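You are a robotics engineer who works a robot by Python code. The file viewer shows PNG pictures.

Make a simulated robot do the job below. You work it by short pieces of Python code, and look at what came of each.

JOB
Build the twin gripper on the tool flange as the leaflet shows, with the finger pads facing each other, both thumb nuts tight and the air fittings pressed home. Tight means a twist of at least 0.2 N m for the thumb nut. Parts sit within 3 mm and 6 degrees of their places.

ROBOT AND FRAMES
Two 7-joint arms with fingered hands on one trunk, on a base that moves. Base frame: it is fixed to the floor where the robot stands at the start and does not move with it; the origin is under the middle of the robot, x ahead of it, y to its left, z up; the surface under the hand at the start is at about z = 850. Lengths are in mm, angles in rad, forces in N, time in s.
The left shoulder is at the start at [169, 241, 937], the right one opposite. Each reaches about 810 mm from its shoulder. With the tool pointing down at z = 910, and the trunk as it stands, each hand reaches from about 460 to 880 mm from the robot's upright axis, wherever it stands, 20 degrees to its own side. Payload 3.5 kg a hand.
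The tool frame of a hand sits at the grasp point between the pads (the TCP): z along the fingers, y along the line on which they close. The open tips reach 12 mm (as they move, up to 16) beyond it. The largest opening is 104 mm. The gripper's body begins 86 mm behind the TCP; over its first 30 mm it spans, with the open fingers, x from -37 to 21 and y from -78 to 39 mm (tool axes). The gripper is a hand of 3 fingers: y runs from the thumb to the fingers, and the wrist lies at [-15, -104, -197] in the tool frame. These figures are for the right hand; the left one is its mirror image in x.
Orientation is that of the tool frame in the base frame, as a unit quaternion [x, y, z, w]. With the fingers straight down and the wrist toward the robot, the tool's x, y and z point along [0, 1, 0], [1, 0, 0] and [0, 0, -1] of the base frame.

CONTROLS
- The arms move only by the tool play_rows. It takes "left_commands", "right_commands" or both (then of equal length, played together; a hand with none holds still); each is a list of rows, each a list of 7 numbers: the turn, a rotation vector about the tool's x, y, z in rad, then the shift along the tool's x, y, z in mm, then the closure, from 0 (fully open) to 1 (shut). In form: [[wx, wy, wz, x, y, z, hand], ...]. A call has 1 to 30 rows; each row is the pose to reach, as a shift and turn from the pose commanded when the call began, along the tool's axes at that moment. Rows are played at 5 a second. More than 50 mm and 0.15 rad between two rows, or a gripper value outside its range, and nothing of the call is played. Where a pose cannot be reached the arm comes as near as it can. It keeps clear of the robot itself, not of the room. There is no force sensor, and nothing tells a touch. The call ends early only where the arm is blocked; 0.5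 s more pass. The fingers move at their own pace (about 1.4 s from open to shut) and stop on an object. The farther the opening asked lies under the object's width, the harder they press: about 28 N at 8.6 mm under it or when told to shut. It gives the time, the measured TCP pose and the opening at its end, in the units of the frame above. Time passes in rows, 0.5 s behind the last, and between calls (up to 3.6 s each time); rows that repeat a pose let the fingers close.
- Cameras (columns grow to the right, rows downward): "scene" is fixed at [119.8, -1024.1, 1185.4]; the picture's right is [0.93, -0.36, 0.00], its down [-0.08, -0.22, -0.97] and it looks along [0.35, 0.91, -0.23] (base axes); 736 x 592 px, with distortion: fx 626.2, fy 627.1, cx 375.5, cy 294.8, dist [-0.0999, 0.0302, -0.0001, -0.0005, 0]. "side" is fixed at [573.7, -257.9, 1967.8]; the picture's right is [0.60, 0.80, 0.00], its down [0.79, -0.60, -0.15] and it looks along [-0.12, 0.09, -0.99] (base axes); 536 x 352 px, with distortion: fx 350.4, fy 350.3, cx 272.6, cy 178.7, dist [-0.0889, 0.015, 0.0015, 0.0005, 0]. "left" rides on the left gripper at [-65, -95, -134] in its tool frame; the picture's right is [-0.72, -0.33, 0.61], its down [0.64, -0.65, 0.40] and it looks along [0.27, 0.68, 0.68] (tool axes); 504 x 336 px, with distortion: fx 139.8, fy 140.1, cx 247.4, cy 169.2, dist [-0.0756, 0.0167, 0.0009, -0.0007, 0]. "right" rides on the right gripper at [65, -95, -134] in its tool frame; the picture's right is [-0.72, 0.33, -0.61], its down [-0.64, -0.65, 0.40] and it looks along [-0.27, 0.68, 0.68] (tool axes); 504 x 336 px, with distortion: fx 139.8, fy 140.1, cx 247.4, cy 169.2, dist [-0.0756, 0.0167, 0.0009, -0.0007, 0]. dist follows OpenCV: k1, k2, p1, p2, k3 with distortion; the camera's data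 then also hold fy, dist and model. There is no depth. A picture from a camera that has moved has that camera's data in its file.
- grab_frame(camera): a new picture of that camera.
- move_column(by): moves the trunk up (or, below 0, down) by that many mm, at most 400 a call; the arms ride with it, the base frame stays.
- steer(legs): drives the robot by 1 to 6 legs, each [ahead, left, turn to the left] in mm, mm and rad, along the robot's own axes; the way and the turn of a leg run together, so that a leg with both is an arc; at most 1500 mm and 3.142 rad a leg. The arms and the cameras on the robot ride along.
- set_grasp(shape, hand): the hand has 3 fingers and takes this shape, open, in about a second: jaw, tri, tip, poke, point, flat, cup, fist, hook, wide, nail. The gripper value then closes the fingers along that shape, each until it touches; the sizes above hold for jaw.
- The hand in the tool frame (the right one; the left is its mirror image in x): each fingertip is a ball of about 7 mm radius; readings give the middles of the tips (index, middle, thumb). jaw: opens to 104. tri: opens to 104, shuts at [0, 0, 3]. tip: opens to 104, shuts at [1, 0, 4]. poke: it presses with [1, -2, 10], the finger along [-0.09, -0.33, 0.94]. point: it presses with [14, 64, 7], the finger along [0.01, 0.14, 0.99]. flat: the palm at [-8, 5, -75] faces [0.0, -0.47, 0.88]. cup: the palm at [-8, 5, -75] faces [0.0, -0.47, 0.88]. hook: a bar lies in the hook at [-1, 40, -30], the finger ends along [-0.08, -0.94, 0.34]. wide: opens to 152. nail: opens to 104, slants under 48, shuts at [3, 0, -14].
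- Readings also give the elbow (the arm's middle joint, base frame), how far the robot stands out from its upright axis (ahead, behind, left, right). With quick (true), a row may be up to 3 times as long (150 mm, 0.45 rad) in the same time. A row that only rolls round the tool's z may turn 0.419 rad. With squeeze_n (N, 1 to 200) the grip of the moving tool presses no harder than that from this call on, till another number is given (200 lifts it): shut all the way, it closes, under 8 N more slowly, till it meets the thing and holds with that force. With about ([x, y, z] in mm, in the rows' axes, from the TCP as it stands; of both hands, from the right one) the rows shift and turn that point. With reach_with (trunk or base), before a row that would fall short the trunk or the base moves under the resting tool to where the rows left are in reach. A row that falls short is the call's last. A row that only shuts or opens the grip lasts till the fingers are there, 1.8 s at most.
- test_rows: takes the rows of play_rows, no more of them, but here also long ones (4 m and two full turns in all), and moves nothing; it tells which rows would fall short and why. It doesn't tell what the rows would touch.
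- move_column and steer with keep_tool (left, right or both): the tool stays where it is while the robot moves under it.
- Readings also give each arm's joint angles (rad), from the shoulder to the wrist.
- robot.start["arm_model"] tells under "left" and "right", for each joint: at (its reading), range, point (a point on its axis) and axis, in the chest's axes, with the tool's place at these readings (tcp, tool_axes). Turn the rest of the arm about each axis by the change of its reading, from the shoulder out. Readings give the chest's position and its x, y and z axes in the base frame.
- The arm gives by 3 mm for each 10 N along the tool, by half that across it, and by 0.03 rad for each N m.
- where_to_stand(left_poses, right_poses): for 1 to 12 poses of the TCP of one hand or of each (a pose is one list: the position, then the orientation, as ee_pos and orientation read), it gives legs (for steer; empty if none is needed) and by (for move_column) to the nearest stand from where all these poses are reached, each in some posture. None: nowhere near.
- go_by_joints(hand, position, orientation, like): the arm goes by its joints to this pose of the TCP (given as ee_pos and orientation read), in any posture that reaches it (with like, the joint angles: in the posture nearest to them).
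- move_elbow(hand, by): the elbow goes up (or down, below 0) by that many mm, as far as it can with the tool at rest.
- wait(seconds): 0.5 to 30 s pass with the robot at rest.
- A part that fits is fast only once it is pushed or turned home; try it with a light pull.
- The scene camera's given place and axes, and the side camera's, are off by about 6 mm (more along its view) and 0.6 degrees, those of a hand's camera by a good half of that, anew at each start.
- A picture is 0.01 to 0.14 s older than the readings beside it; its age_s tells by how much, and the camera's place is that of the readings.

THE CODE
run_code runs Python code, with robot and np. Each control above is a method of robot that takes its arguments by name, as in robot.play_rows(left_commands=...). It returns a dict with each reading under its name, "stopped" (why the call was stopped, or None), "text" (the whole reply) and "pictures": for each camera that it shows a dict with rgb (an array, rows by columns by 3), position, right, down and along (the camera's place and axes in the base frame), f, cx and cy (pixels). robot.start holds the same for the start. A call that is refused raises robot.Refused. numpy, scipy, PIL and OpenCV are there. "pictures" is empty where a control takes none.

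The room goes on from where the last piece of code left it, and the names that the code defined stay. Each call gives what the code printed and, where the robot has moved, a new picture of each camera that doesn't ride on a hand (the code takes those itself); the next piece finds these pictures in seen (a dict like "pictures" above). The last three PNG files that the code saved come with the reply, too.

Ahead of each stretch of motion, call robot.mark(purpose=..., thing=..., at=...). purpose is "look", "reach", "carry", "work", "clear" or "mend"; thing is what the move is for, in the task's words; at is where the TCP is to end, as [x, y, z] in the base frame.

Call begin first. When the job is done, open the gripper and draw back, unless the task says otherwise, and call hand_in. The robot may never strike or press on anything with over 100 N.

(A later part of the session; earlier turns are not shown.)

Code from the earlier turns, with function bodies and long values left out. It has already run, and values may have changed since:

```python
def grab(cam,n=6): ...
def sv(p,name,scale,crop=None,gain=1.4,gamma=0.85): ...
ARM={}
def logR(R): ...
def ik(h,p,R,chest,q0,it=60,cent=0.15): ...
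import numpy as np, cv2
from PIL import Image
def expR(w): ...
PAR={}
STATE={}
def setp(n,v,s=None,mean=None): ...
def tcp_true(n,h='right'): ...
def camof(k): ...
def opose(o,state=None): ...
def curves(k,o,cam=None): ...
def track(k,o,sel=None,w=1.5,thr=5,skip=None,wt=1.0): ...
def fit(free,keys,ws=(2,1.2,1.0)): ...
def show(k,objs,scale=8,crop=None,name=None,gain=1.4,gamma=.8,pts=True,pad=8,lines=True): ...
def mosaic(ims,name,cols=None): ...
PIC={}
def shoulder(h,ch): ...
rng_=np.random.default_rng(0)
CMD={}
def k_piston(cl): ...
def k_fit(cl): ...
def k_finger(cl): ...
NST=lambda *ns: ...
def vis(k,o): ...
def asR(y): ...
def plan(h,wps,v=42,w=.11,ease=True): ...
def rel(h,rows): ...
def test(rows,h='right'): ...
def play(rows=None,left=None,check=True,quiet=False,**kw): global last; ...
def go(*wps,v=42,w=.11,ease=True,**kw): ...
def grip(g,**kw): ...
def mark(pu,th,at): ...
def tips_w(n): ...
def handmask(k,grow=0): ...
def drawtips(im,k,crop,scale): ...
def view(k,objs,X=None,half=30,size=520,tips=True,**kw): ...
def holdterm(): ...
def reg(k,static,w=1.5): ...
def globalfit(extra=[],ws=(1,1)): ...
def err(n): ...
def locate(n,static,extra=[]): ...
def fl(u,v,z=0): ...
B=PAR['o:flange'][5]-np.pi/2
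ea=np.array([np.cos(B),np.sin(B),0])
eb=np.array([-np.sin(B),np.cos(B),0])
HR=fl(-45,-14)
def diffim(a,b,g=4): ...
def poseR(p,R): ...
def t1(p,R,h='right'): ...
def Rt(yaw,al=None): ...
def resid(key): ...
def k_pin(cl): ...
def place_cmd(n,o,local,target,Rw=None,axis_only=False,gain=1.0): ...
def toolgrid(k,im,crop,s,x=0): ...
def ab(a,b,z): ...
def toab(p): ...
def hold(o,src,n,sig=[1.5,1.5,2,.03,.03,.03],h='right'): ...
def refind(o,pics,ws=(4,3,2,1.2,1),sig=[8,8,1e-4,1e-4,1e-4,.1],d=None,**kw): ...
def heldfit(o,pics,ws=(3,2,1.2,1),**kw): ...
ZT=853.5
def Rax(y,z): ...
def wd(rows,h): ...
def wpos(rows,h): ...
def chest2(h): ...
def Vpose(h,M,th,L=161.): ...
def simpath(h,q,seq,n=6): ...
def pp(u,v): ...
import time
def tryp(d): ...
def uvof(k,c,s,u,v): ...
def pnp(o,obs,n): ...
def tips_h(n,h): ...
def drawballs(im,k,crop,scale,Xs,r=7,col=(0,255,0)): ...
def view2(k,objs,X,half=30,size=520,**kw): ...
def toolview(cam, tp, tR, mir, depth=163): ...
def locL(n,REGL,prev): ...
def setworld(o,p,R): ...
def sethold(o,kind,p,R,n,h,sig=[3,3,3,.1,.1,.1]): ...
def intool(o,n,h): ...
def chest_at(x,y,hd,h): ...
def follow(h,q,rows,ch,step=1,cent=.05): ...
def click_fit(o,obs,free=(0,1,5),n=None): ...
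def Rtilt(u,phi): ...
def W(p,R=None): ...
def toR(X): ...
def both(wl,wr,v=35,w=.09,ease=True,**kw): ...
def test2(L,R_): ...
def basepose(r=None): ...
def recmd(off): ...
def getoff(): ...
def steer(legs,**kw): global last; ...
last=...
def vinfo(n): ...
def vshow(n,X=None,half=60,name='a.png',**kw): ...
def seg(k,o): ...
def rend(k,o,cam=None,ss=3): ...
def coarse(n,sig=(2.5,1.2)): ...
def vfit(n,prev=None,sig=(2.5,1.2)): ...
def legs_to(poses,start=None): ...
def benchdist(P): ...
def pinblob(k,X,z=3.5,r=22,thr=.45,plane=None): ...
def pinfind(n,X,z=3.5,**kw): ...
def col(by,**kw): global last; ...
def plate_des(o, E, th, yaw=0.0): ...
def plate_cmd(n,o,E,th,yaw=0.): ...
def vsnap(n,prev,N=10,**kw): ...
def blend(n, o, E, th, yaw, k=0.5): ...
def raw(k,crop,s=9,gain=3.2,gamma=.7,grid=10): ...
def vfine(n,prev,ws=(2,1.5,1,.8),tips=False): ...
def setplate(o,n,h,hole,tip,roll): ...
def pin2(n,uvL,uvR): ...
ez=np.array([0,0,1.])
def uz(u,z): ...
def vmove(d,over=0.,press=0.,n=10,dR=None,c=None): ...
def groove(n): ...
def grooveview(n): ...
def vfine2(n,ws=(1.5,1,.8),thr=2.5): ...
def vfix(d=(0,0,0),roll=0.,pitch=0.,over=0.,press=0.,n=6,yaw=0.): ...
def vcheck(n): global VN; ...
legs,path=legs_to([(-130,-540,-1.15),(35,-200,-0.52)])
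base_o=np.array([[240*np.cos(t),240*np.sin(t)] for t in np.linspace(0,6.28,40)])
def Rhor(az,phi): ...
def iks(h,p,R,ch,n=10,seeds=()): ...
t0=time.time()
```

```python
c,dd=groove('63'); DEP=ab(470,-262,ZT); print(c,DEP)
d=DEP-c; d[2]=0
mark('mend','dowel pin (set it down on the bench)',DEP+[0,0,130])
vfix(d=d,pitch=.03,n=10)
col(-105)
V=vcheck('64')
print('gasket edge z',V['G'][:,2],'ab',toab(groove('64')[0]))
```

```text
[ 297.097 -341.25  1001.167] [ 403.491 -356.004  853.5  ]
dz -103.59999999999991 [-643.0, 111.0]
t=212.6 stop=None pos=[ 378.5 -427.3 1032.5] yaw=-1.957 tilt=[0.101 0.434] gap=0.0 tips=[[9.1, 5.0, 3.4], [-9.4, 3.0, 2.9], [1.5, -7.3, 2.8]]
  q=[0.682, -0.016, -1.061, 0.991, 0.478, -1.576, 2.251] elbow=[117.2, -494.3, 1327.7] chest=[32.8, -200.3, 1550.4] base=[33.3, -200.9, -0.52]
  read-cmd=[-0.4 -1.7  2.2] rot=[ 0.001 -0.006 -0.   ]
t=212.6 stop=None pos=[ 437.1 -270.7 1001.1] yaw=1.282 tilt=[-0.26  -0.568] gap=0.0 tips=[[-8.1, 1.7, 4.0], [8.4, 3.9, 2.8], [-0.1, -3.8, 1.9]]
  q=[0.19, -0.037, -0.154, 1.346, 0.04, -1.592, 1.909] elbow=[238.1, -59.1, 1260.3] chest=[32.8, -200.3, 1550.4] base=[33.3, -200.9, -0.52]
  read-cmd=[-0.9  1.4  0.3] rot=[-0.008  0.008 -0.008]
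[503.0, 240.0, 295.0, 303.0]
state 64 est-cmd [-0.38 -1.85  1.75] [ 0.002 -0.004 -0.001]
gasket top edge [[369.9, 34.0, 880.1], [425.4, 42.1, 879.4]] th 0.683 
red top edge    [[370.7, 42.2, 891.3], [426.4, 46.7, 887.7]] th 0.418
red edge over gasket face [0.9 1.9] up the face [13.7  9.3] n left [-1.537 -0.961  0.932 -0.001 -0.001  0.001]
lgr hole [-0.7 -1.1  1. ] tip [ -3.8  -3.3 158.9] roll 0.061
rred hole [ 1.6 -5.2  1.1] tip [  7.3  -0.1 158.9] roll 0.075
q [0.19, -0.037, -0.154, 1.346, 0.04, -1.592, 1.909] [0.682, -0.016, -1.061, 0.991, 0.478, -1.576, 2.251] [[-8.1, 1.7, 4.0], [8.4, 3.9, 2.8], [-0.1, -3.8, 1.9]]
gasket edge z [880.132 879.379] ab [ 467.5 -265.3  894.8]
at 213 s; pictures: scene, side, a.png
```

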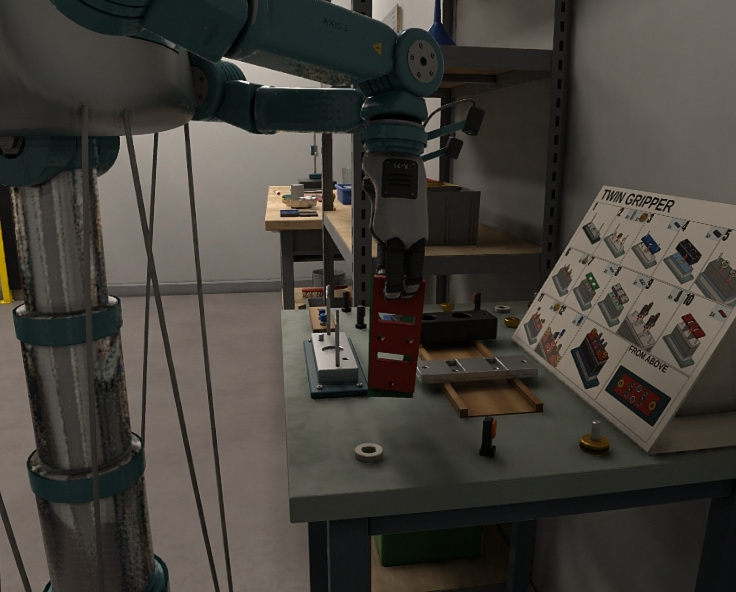

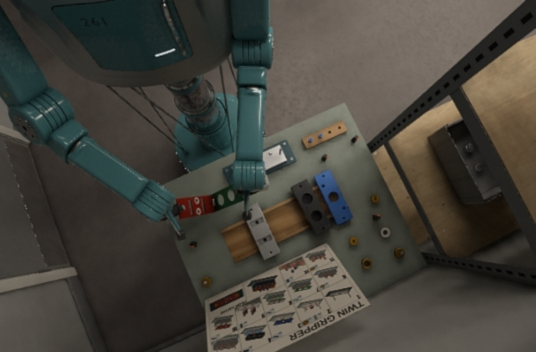

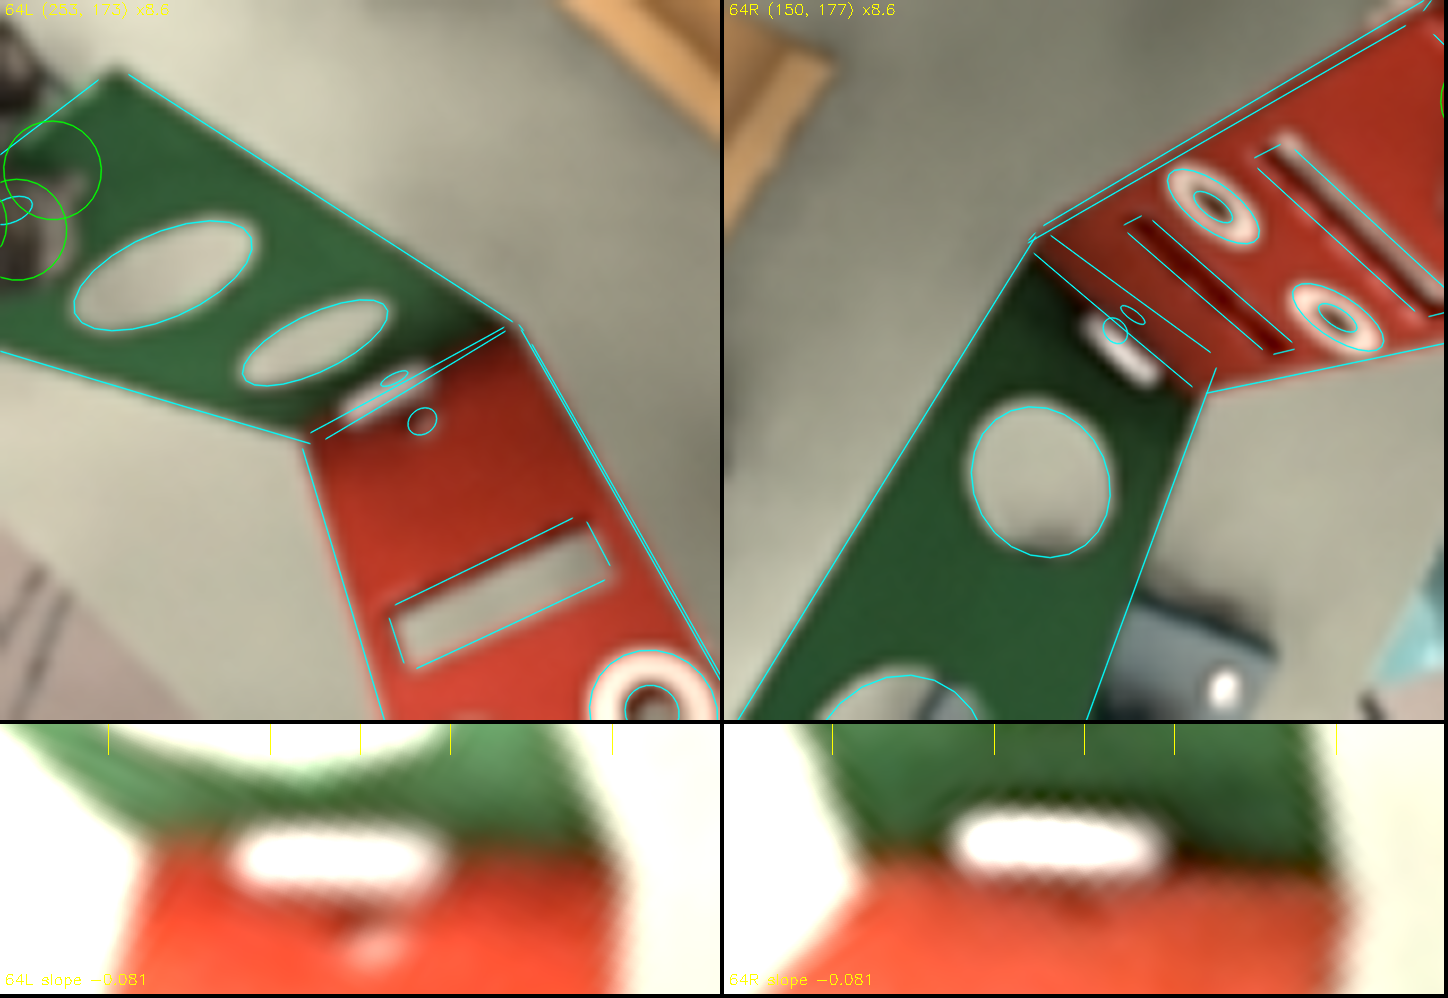

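```python
def vabs(n,SR,SL):
    setp('n:%s:right'%n,np.zeros(6),[4,4,4,.005,.005,.005]); setp('n:%s:left'%n,PAR['n:%s:left'%n],[4,4,4,.005,.005,.005],mean=np.zeros(6))
    keys=[(n+c,o) for c in 'LR' for o in ('lgr','rred')]; k2=[]
    for c,S in (('R',SR),('L',SL)):
        for o,kw in S.items(): track(n+c,o,w=2.5,**kw); k2.append((n+c,o))
    fit(['n:%s:right'%n,'n:%s:left'%n],k2,ws=(2.5,1.5))
    fit(['n:%s:right'%n,'n:%s:left'%n,'o:lgr','o:rred'],keys+k2,ws=(1.5,1,.8)); print(PAR['n:%s:right'%n],PAR['n:%s:left'%n]); return vinfo(n)
SR={'flange':{'sel':'t|Bt|c|d-'},'grey':{'sel':'t|h'},'black':{'sel':'t|c'}}; SL={'grey':{'sel':'t|h'},'wrR':{},'flange':{'sel':'Bt-x|Bt-y|t-x'}}
V=vabs('64',SR,SL)
mosaic([show('64R',['flange','grey','black','lgr','rred'],scale=2.6,crop=(20,60,300,336)),show('64L',['flange','grey','wrR','lgr','rred'],scale=2.6,crop=(200,60,480,336))],'a.png')
```

```text
[ 1.071 -1.525  0.131  0.014  0.002  0.004] [-1.045 -1.6    2.764  0.01   0.006  0.007]
gasket top edge [[370.2, 34.3, 881.6], [425.5, 42.7, 880.4]] th 0.677 
red top edge    [[370.8, 42.6, 892.5], [426.4, 47.3, 888.4]] th 0.426
red edge over gasket face [0.6 1.7] up the face [13.6  9. ] n left [-1.045 -1.6    2.764  0.01   0.006  0.007]
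lgr hole [-0.6 -1.1  1. ] tip [ -4.   -3.4 158.9] roll 0.061
rred hole [ 1.8 -5.3  1.1] tip [  7.2   0.1 158.9] roll 0.077
at 213 s; pictures: a.png
```

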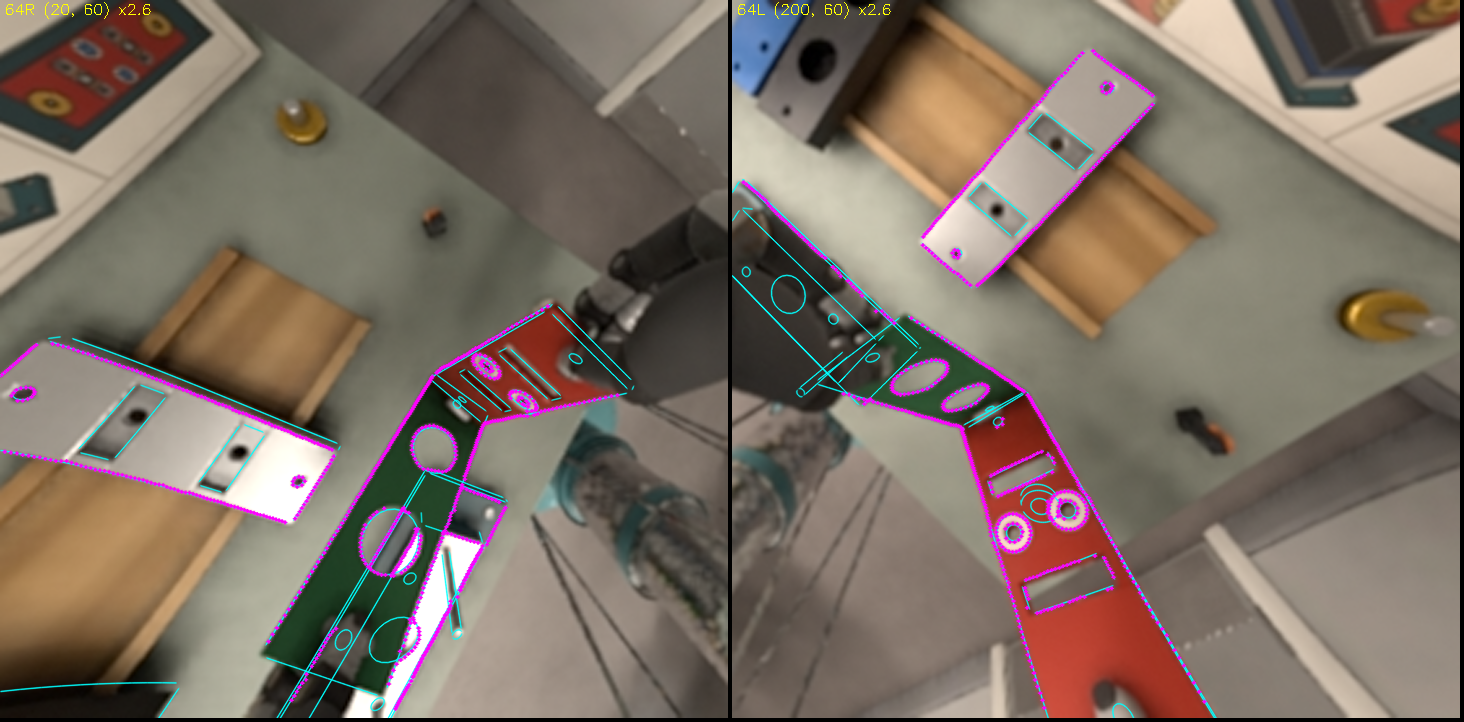

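```python
c,dd=groove('64'); uW=np.cross(ez,dd); uW/=np.linalg.norm(uW)
vfix(d=(0,0,-25),pitch=-.045,n=7)
pL_,RL_=CMD['left']; pR_,RR_=CMD['right']
ts=np.linspace(0,1,7)[1:]
L=[(pL_+uz(2*t,-4*t),RL_,1.) for t in ts]; R_=[(pR_+uz(-13*t,-11*t),RR_,1.) for t in ts]
if test2(L,R_):
    play(R_,left=L,check=False,quiet=True)
    V=vcheck('65'); V=vabs('65',{'grey':{'sel':'t|h'},'flange':{'sel':'t-x|Bt-x|d-'}},{'grey':{'sel':'t|h'}})
```

```text
state 65 est-cmd [ 0.02 -1.51  0.35] [0.001 0.004 0.   ]
gasket top edge [[371.1, 32.5, 853.3], [426.5, 40.9, 855.1]] th 0.714 
red top edge    [[368.0, 32.4, 854.9], [423.5, 39.4, 853.7]] th 0.449
red edge over gasket face [ 0.7 -0. ] up the face [ 1.5 -1.6] n left [-0.553 -0.034  1.487  0.001 -0.001  0.002]
lgr hole [-0.7 -1.2  1.1] tip [ -4.1  -8.4 158.9] roll 0.060
rred hole [ 0.5 -5.4  1.1] tip [  4.3  -5.7 159. ] roll 0.034
q [0.237, 0.197, -0.513, 1.283, 0.33, -1.405, 2.171] [0.634, -0.002, -1.082, 0.934, 0.431, -1.454, 2.255] [[-8.1, 1.7, 4.0], [8.4, 3.9, 2.8], [-0.1, -3.8, 1.9]]
[ 0.287 -1.878  4.815 -0.001  0.     0.003] [-0.884 -0.962  1.36   0.008 -0.001  0.004]
gasket top edge [[370.4, 32.5, 852.2], [425.6, 42.1, 852.7]] th 0.698 
red top edge    [[368.6, 29.8, 859.7], [424.1, 37.6, 858.7]] th 0.444
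red edge over gasket face [6.6 7.1] up the face [4.2 1.8] n left [-0.884 -0.962  1.36   0.008 -0.001  0.004]
lgr hole [-0.5 -1.4  1.1] tip [ -3.5  -7.1 159. ] roll 0.033
rred hole [ 0.5 -5.4  0.7] tip [  3.8  -5.4 158.7] roll 0.023
at 216 s; pictures: scene, side, a.png
```

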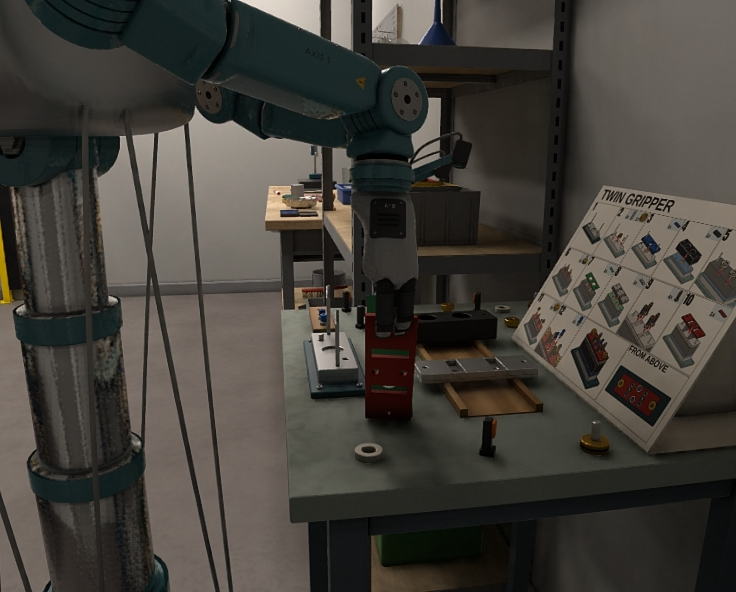

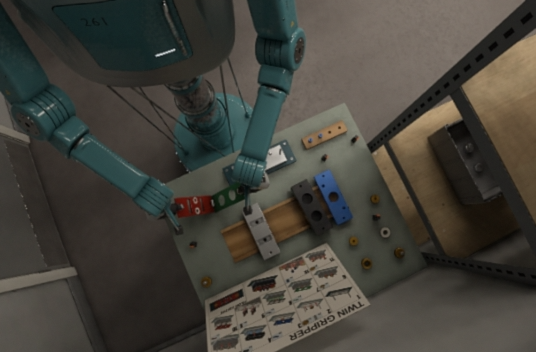

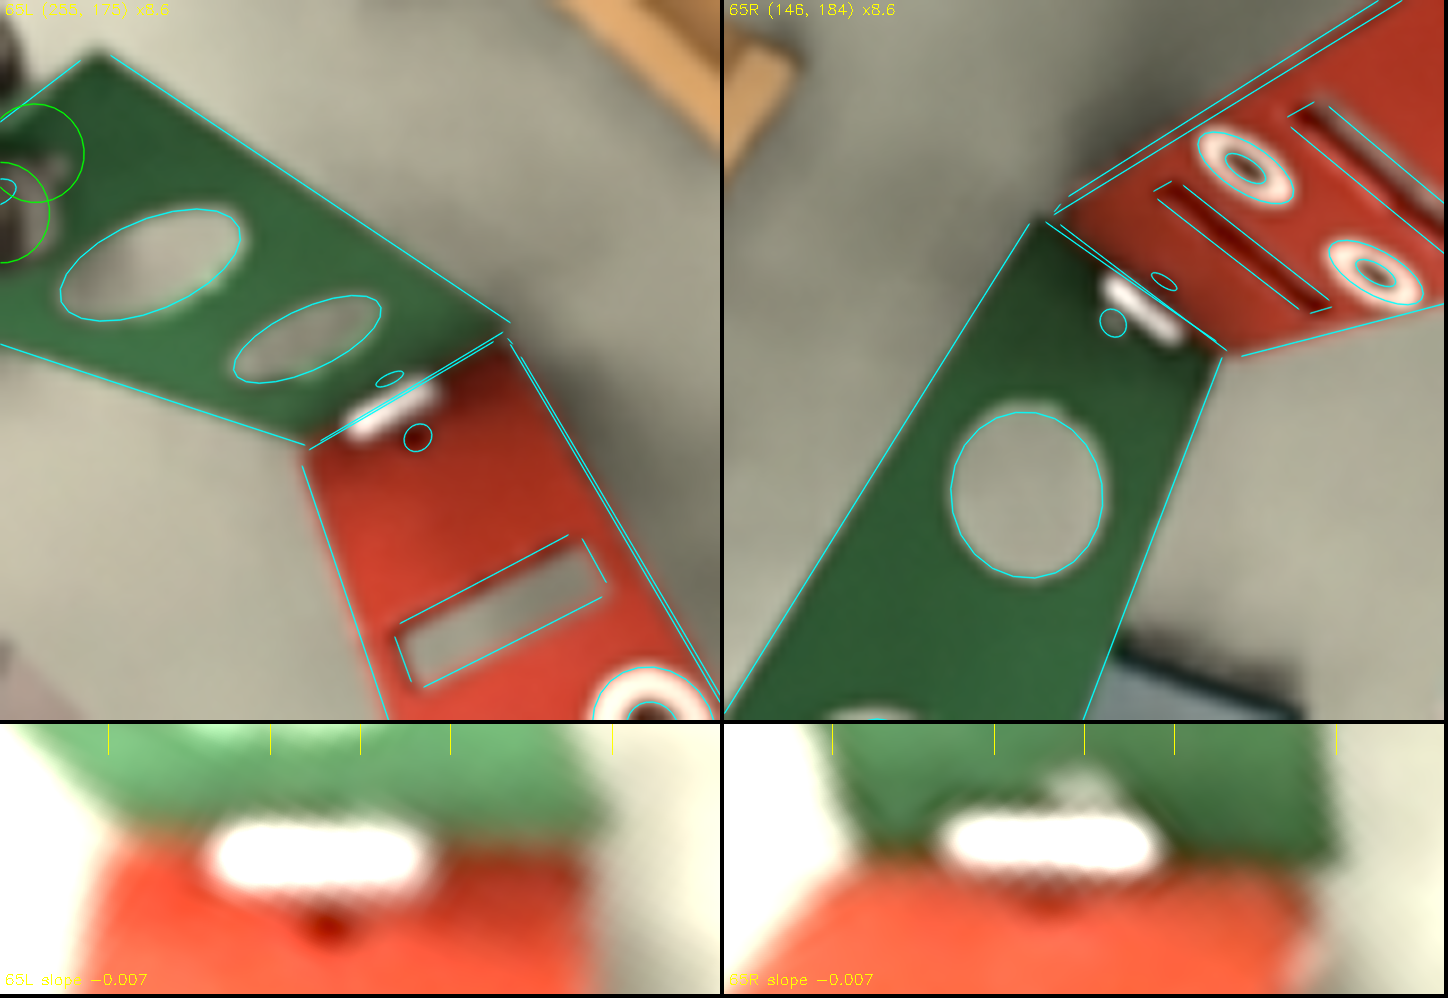

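```python
pL_,RL_=CMD['left']; pR_,RR_=CMD['right']
ts=np.linspace(0,1,8)[1:]
L=[(pL_+uz(8*t,-.5*t),RL_,1.) for t in ts]; R_=[(pR_+uz(-8*t,-.5*t),RR_,1.) for t in ts]
play(R_,left=L,check=False,quiet=True)
V=vcheck('66')
```

```text
state 66 est-cmd [-0.61 -2.44  0.64] [0.002 0.004 0.   ]
gasket top edge [[371.7, 32.6, 859.6], [427.1, 41.1, 861.3]] th 0.775 
red top edge    [[373.0, 28.9, 856.3], [428.1, 38.6, 859.1]] th 0.506
red edge over gasket face [0.4 0.3] up the face [-5.1 -3.5] n left [-1.836 -1.007  1.949  0.003 -0.002 -0.001]
lgr hole [-0.7 -1.1  0.8] tip [ -3.6 -17.9 157.8] roll 0.058
rred hole [-0.4 -4.2  0.9] tip [  9.6 -12.8 158.3] roll -0.041
q [0.232, 0.211, -0.501, 1.286, 0.34, -1.401, 2.155] [0.628, 0.021, -1.077, 0.953, 0.433, -1.452, 2.248] [[-8.1, 1.7, 4.0], [8.4, 3.9, 2.8], [-0.1, -3.8, 1.9]]
at 218 s; pictures: scene, side, a.png
```

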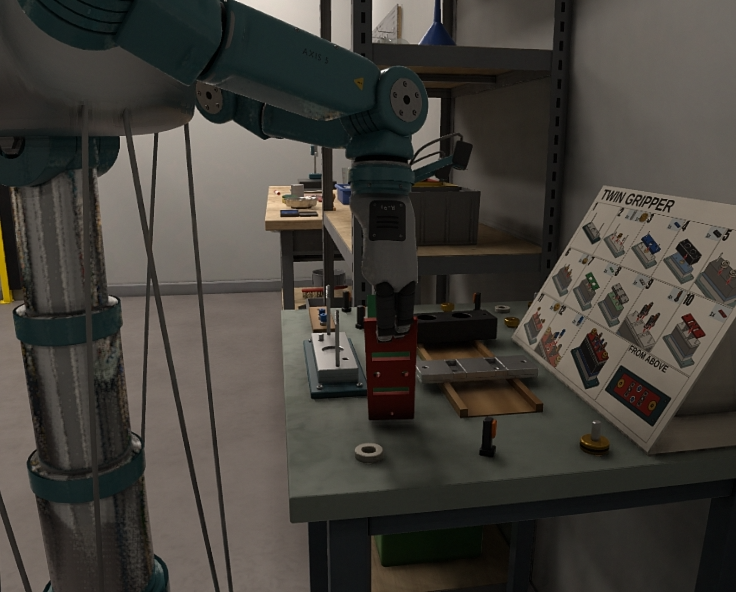

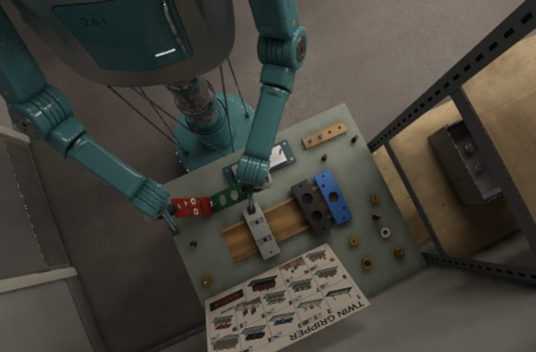

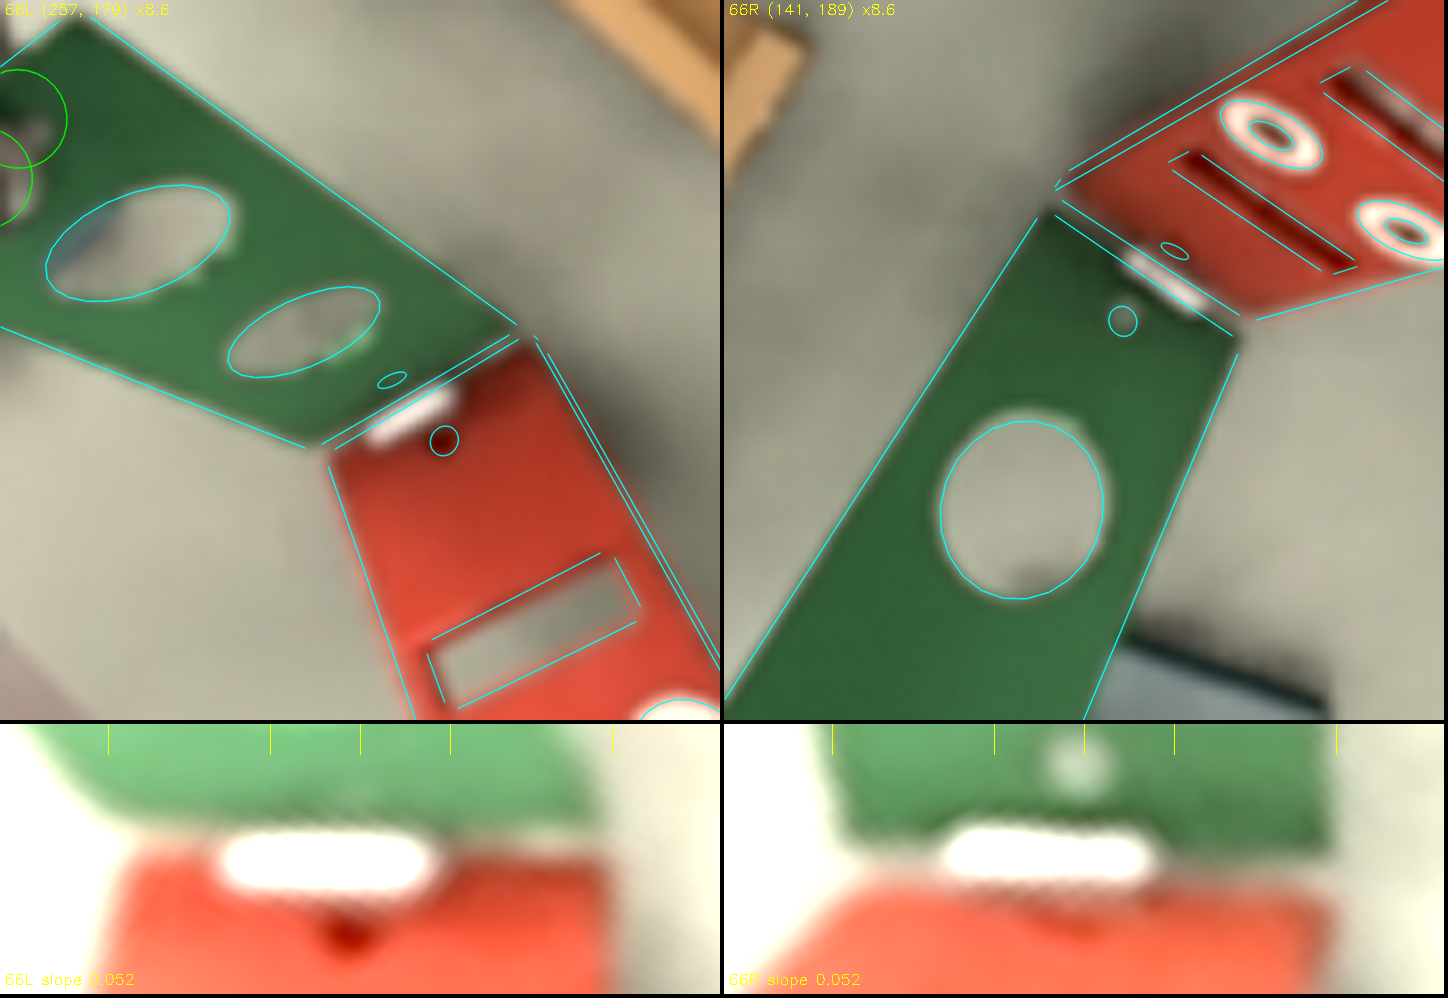

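```python
p=grab('scene',8); p['cam']='scene'; p['state']='66'; PIC['66S']=p
print(list(curves('66S','rred',camof('66S'))[0].keys()))
pr_,Rr_=opose('rred','66')
Image.fromarray(show('66S',['rred'],scale=7,crop=(345,310,440,435),pts=False,gain=2)).save('b.png')
```

```text
['t+y', 't-x', 't-y', 't+x', 'b-x', 'v-x+y', 'v-x-y', 'h+', 'h-', 'sA+y', 'sA-x', 'sA-y', 'sA+x', 'sB+y', 'sB-x', 'sB-y', 'sB+x', 'po+', 'pi+', 'po-', 'pi-']
at 218 s; pictures: b.png
```

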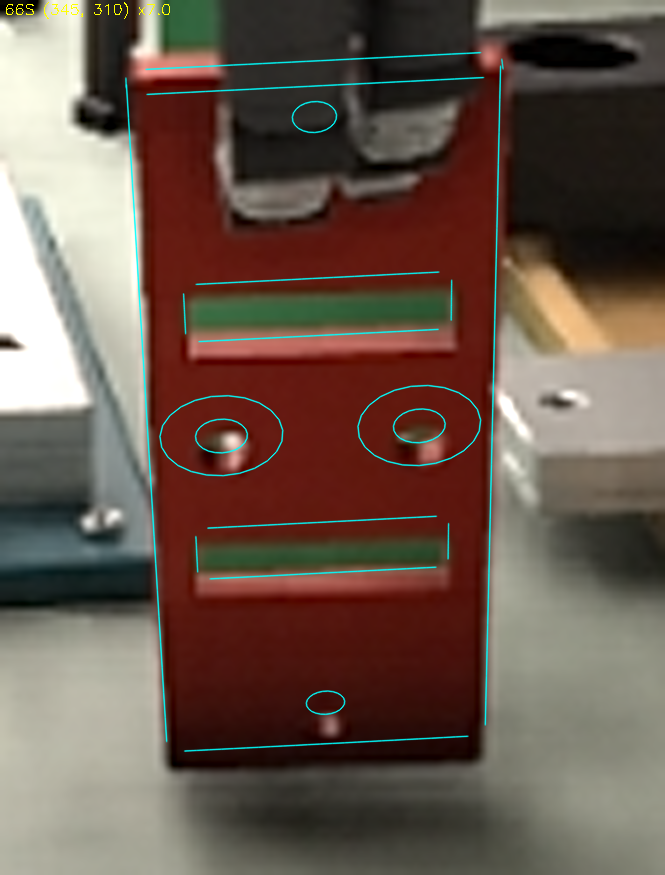

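```python
pL_,RL_=CMD['left']; pR_,RR_=CMD['right']
sl=[(0,-2),(0.5,-4),(1.2,-5.5),(2.5,-6.3),(4,-6.5),(5.5,-6.5),(7,-6.5),(8.5,-6.5)]; sr=[(0,-1),(0,-2),(-.3,-2.5),(-1,-2.7),(-2,-2.7),(-3,-2.7),(-4,-2.7),(-5,-2.7)]
L=[(pL_+uz(*a),RL_,1.) for a in sl]; R_=[(pR_+uz(*a),RR_,1.) for a in sr]
play(R_,left=L,check=False,quiet=True)
V=vcheck('67')
```

```text
state 67 est-cmd [-1.38 -1.46 -0.1 ] [0.001 0.002 0.001]
gasket top edge [[377.1, 35.8, 857.5], [432.2, 41.5, 865.6]] th 0.849 
red top edge    [[354.8, 19.6, 855.0], [408.0, 37.2, 856.5]] th 0.505
red edge over gasket face [ 9.8 -2.9] up the face [-9.7 -4.9] n left [-1.758 -0.285  0.158 -0.002  0.003  0.006]
lgr hole [-0.6 -1.1  1.1] tip [ -8.5 -29.2 156.4] roll 0.174
rred hole [-4.3 -4.9  0.8] tip [ -9.  -15.2 158.4] roll -0.159
q [0.229, 0.218, -0.494, 1.26, 0.347, -1.374, 2.136] [0.621, 0.031, -1.075, 0.956, 0.433, -1.445, 2.241] [[-7.7, 1.4, 2.9], [6.9, 4.3, 4.2], [-0.1, -3.8, 1.9]]
at 220 s; pictures: scene, side, a.png
```

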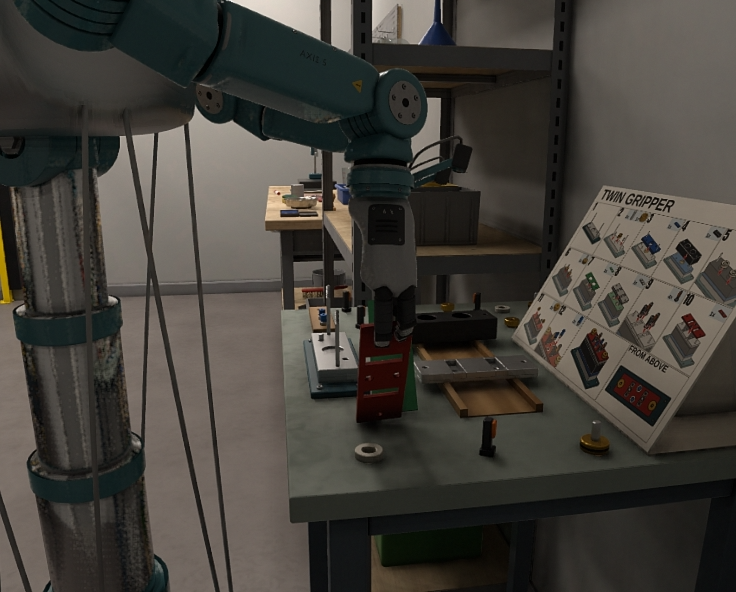

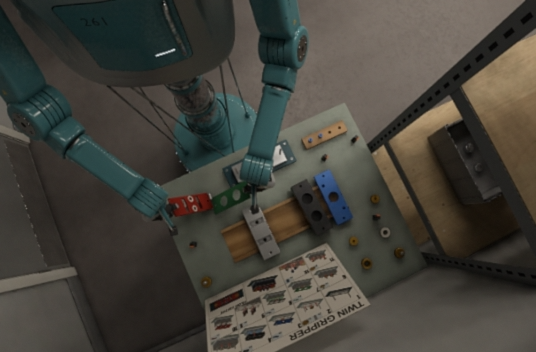

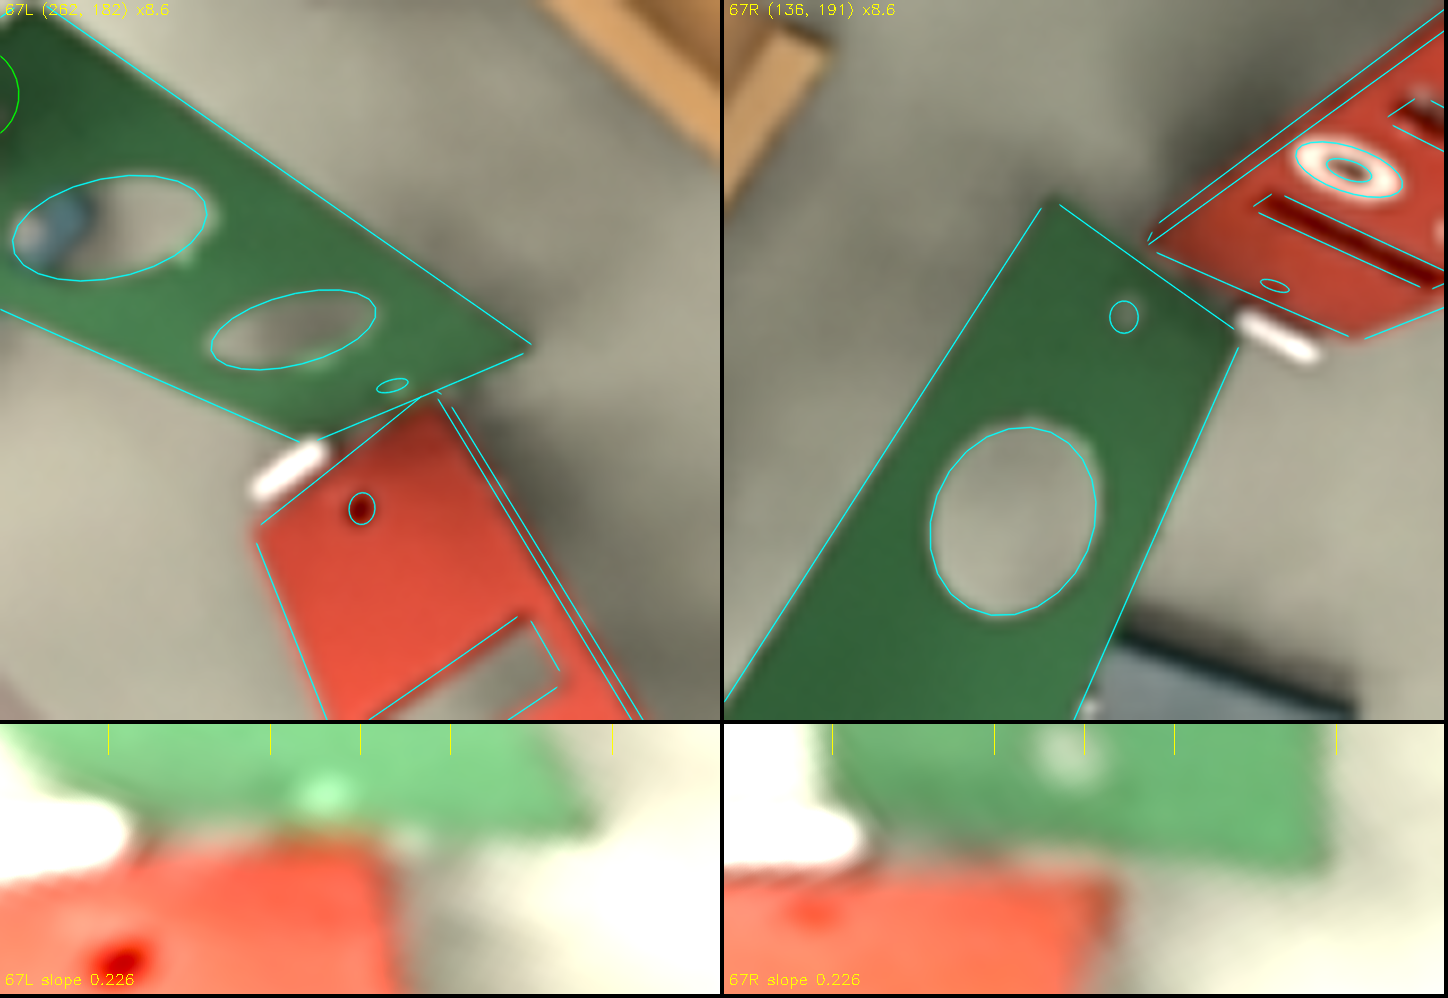

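```python
s_=720/84
X=pin2('67',uvof('',(262,182),s_,290,470),uvof('',(136,191),s_,1277-724,337)); print(toab(X),last['right_fingertips'],last['left_fingertips'])
mosaic([sv(PIC['66L'],None,6.5,(235,170,285,220),1.5,.8),sv(PIC['67L'],None,6.5,(235,170,285,220),1.5,.8),sv(PIC['66R'],None,6.5,(217,165,267,215),1.5,.8),sv(PIC['67R'],None,6.5,(217,165,267,215),1.5,.8)],'b.png')
pL_,RL_=CMD['left']; pR_,RR_=CMD['right']
sq=[(0,2),(.5,5),(1,10),(2,18),(4,28),(8,38),(14,45)]
L=[(pL_+uz(*a),RL_,1.) for a in sq]; R_=[(pR_+uz(-a[0],a[1]),RR_,1.) for a in sq]
mark('mend','scoop plates (lift off the pin)',R_[-1][0])
play(R_,left=L,check=False,quiet=True)
V=vcheck('68'); print(last['right_fingertips'])
```

```text
pin [370.8  31.2 857. ] res [-0.  0. -0. -0.] in gasket [-87.5  34.7   2.9] in red [86.7  9.1  6. ]
[ 438.2 -271.3  857. ] [[10.4, 2.3, 2.7], [-8.6, 6.6, 3.9], [-4.3, -7.0, 1.7]] [[-7.7, 1.4, 2.9], [6.9, 4.3, 4.2], [-0.1, -3.8, 1.9]]
state 68 est-cmd [-1.37 -1.49 -0.21] [ 0.002  0.003 -0.001]
gasket top edge [[372.3, 44.1, 907.7], [427.6, 49.3, 914.8]] th 0.899 
red top edge    [[358.1, 12.0, 903.6], [413.5, 14.8, 896.1]] th 0.494
red edge over gasket face [17.5  7.7] up the face [-25.3 -36.1] n left [-1.382 -1.199 -0.283 -0.003  0.003 -0.005]
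lgr hole [ 0.2 -0.8  1.2] tip [ -4.4 -35.9 155.2] roll 0.162
rred hole [-0.1 -4.7  0.7] tip [ -6.2 -13.5 158.3] roll 0.149
q [0.204, 0.297, -0.473, 1.473, 0.398, -1.529, 2.169] [0.621, 0.131, -1.035, 1.204, 0.456, -1.616, 2.258] [[-8.4, 1.5, 2.9], [10.1, 5.1, 3.9], [1.0, -4.6, 1.1]]
[[6.0, 6.4, 3.1], [-9.1, 1.9, 3.2], [2.1, -7.3, 2.6]]
at 222 s; pictures: scene, side, b.png, a.png
```

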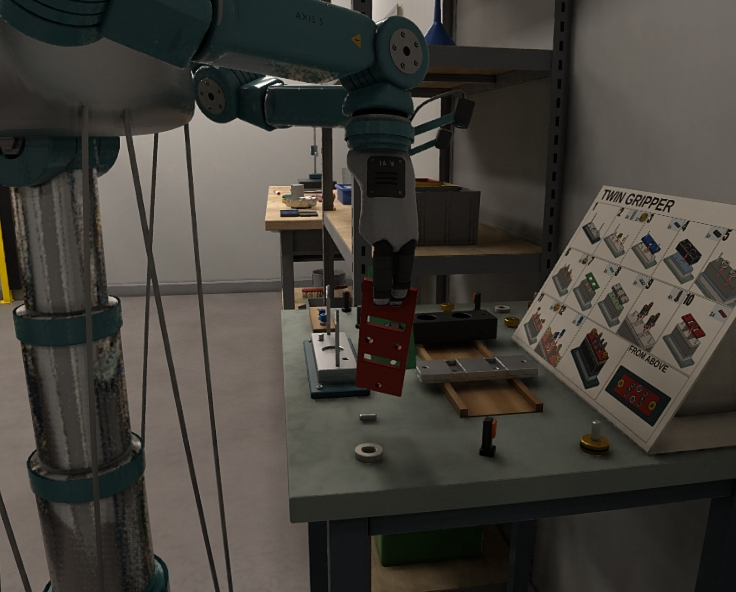

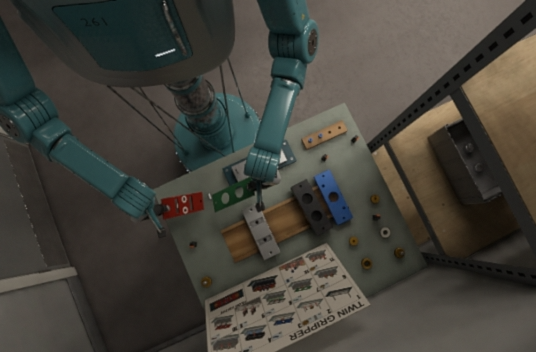

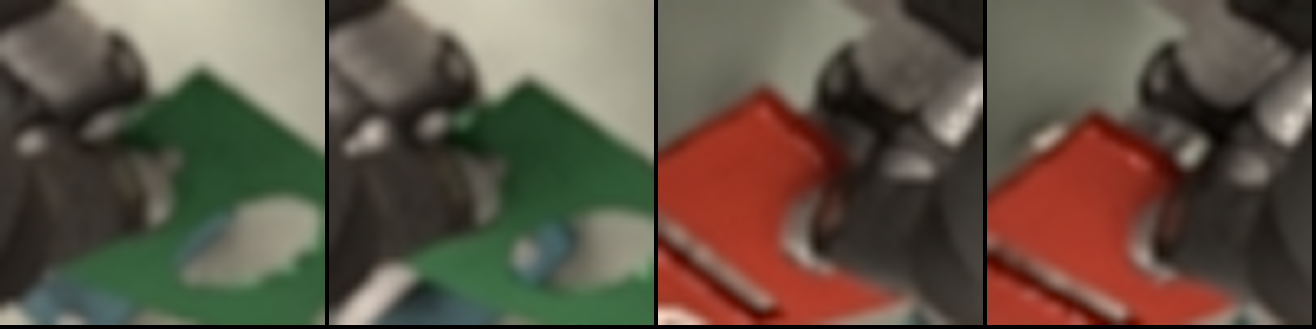

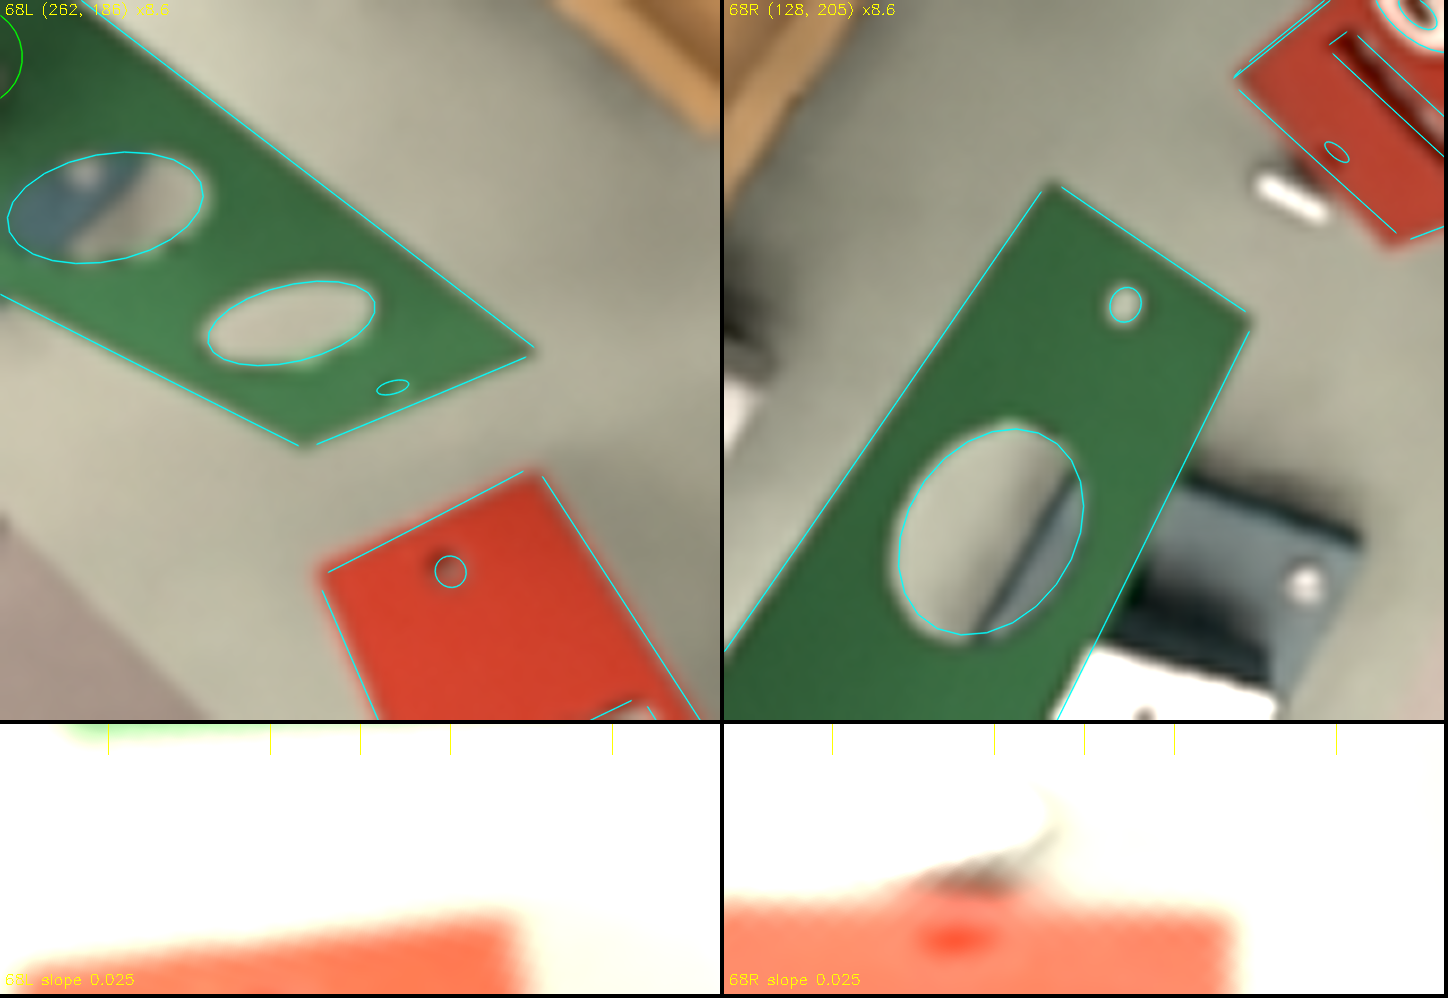

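```python
def plate_pts(o,n,p,R,h):
    pl,Rl=intool(o,n,h); g=np.array([(x,y,0) for x in np.linspace(-85,85,12) for y in (-28,-14,0,14,28)]); return p+(pl+g@Rl.T)@R.T
def hand_pts(p,R,h):
    s=1 if h=='right' else -1
    g=np.array([(s*x,y,z) for x,y,z in [(0,0,0),(0,30,-35),(0,-25,-30),(0,30,-80),(0,-50,-80),(-10,-30,-120),(-15,-70,-160),(-15,-104,-197),(65,-95,-134)]]); return p+g@R.T
RK_A=610.0
def lay_pose(o,n,b,tilt,dz=0.):
    # plate along +a, far part just on the far rail when dz=0
    h='left' if o=='lgr' else 'right'; th=2. if o=='lgr' else 5.3
    ax=np.cos(tilt)*ea-np.sin(tilt)*ez; nrm=np.sin(tilt)*ea+np.cos(tilt)*ez; x=-ax if o=='lgr' else ax; R=np.stack([x,np.cross(nrm,x),nrm],1)
    p=ab(RK_A+37,b,864.6+dz)+th*nrm-39*ax
    p0,R0=opose(o,n); dR=R@R0.T; tp,tR=tcp_true(n,h); ntp=p+dR@(tp-p0); cp,cR=STATE[n]['cmd_'+h]; return cp+(ntp-tp),dR@cR
pl_=lay_pose('lgr','68',-72,.25,240); pr__=lay_pose('rred','68',-250,.25,240)
print(toab(pl_[0]),pl_[1][:,2],toab(pr__[0]),pr__[1][:,2])
def mid(h,tgt,t,dp=(0,0,0)):
    p,R=CMD[h]; return p+(tgt[0]-p)*t+np.array(dp,float),expR(t*logR(tgt[1]@R.T))@R
L,R_=both([mid('left',pl_,.5,25*eb+[0,0,15]),pl_],[mid('right',pr__,.45,-25*eb),pr__],v=35,w=.12)
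print(len(L),test2(L,R_))
from scipy.spatial.distance import cdist
for (p1,R1,_),(p2,R2,_) in list(zip(L,R_))[::2]:
    A=plate_pts('lgr','68',p1,R1,'left'); B_=plate_pts('rred','68',p2,R2,'right')
    print(int(cdist(A,B_).min()),int(cdist(hand_pts(p1,R1,'left'),hand_pts(p2,R2,'right')).min()),int(A[:,2].min()),int(B_[:,2].min()),end=' | ')
```

```text
[ 540.4  -71.5 1134.8] [ 0.85  -0.243 -0.467] [ 538.7 -249.1 1133.4] [ 0.922 -0.251 -0.294]
TEST left hand would fall short: row 13, 14, 15, 16 (row 13: the arm would meet the robot's body; short by 6.0 mm and 0.105 rad; another posture of the arm reaches the last pose; with reach_with the robot looks for a place from which the rows are in reach)
right hand would fall short: row 11, 12, 13, 14, 15, 16 (row 11: the arm would meet the robot's body; short by 7.0 mm and 0.052 rad; another posture of the arm reaches the last pose; with reach_with the robot looks for a place from which the rows are in reach)
left fingertips at the last pose, as now bent (base frame): [[517.0, -176.0, 1128.0], [513.0, -193.0, 1128.0], [516.0, -183.0, 1136.0]]
right fingertips at the last pose, as now bent (bas
16 False
29 230 912 901 | 25 240 940 923 | 32 249 969 947 | 43 255 999 972 | 50 243 1025 999 | 59 223 1047 1029 | 81 202 1068 1060 | 113 165 1087 1090 |
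at 222 s; pictures: scene, side
```

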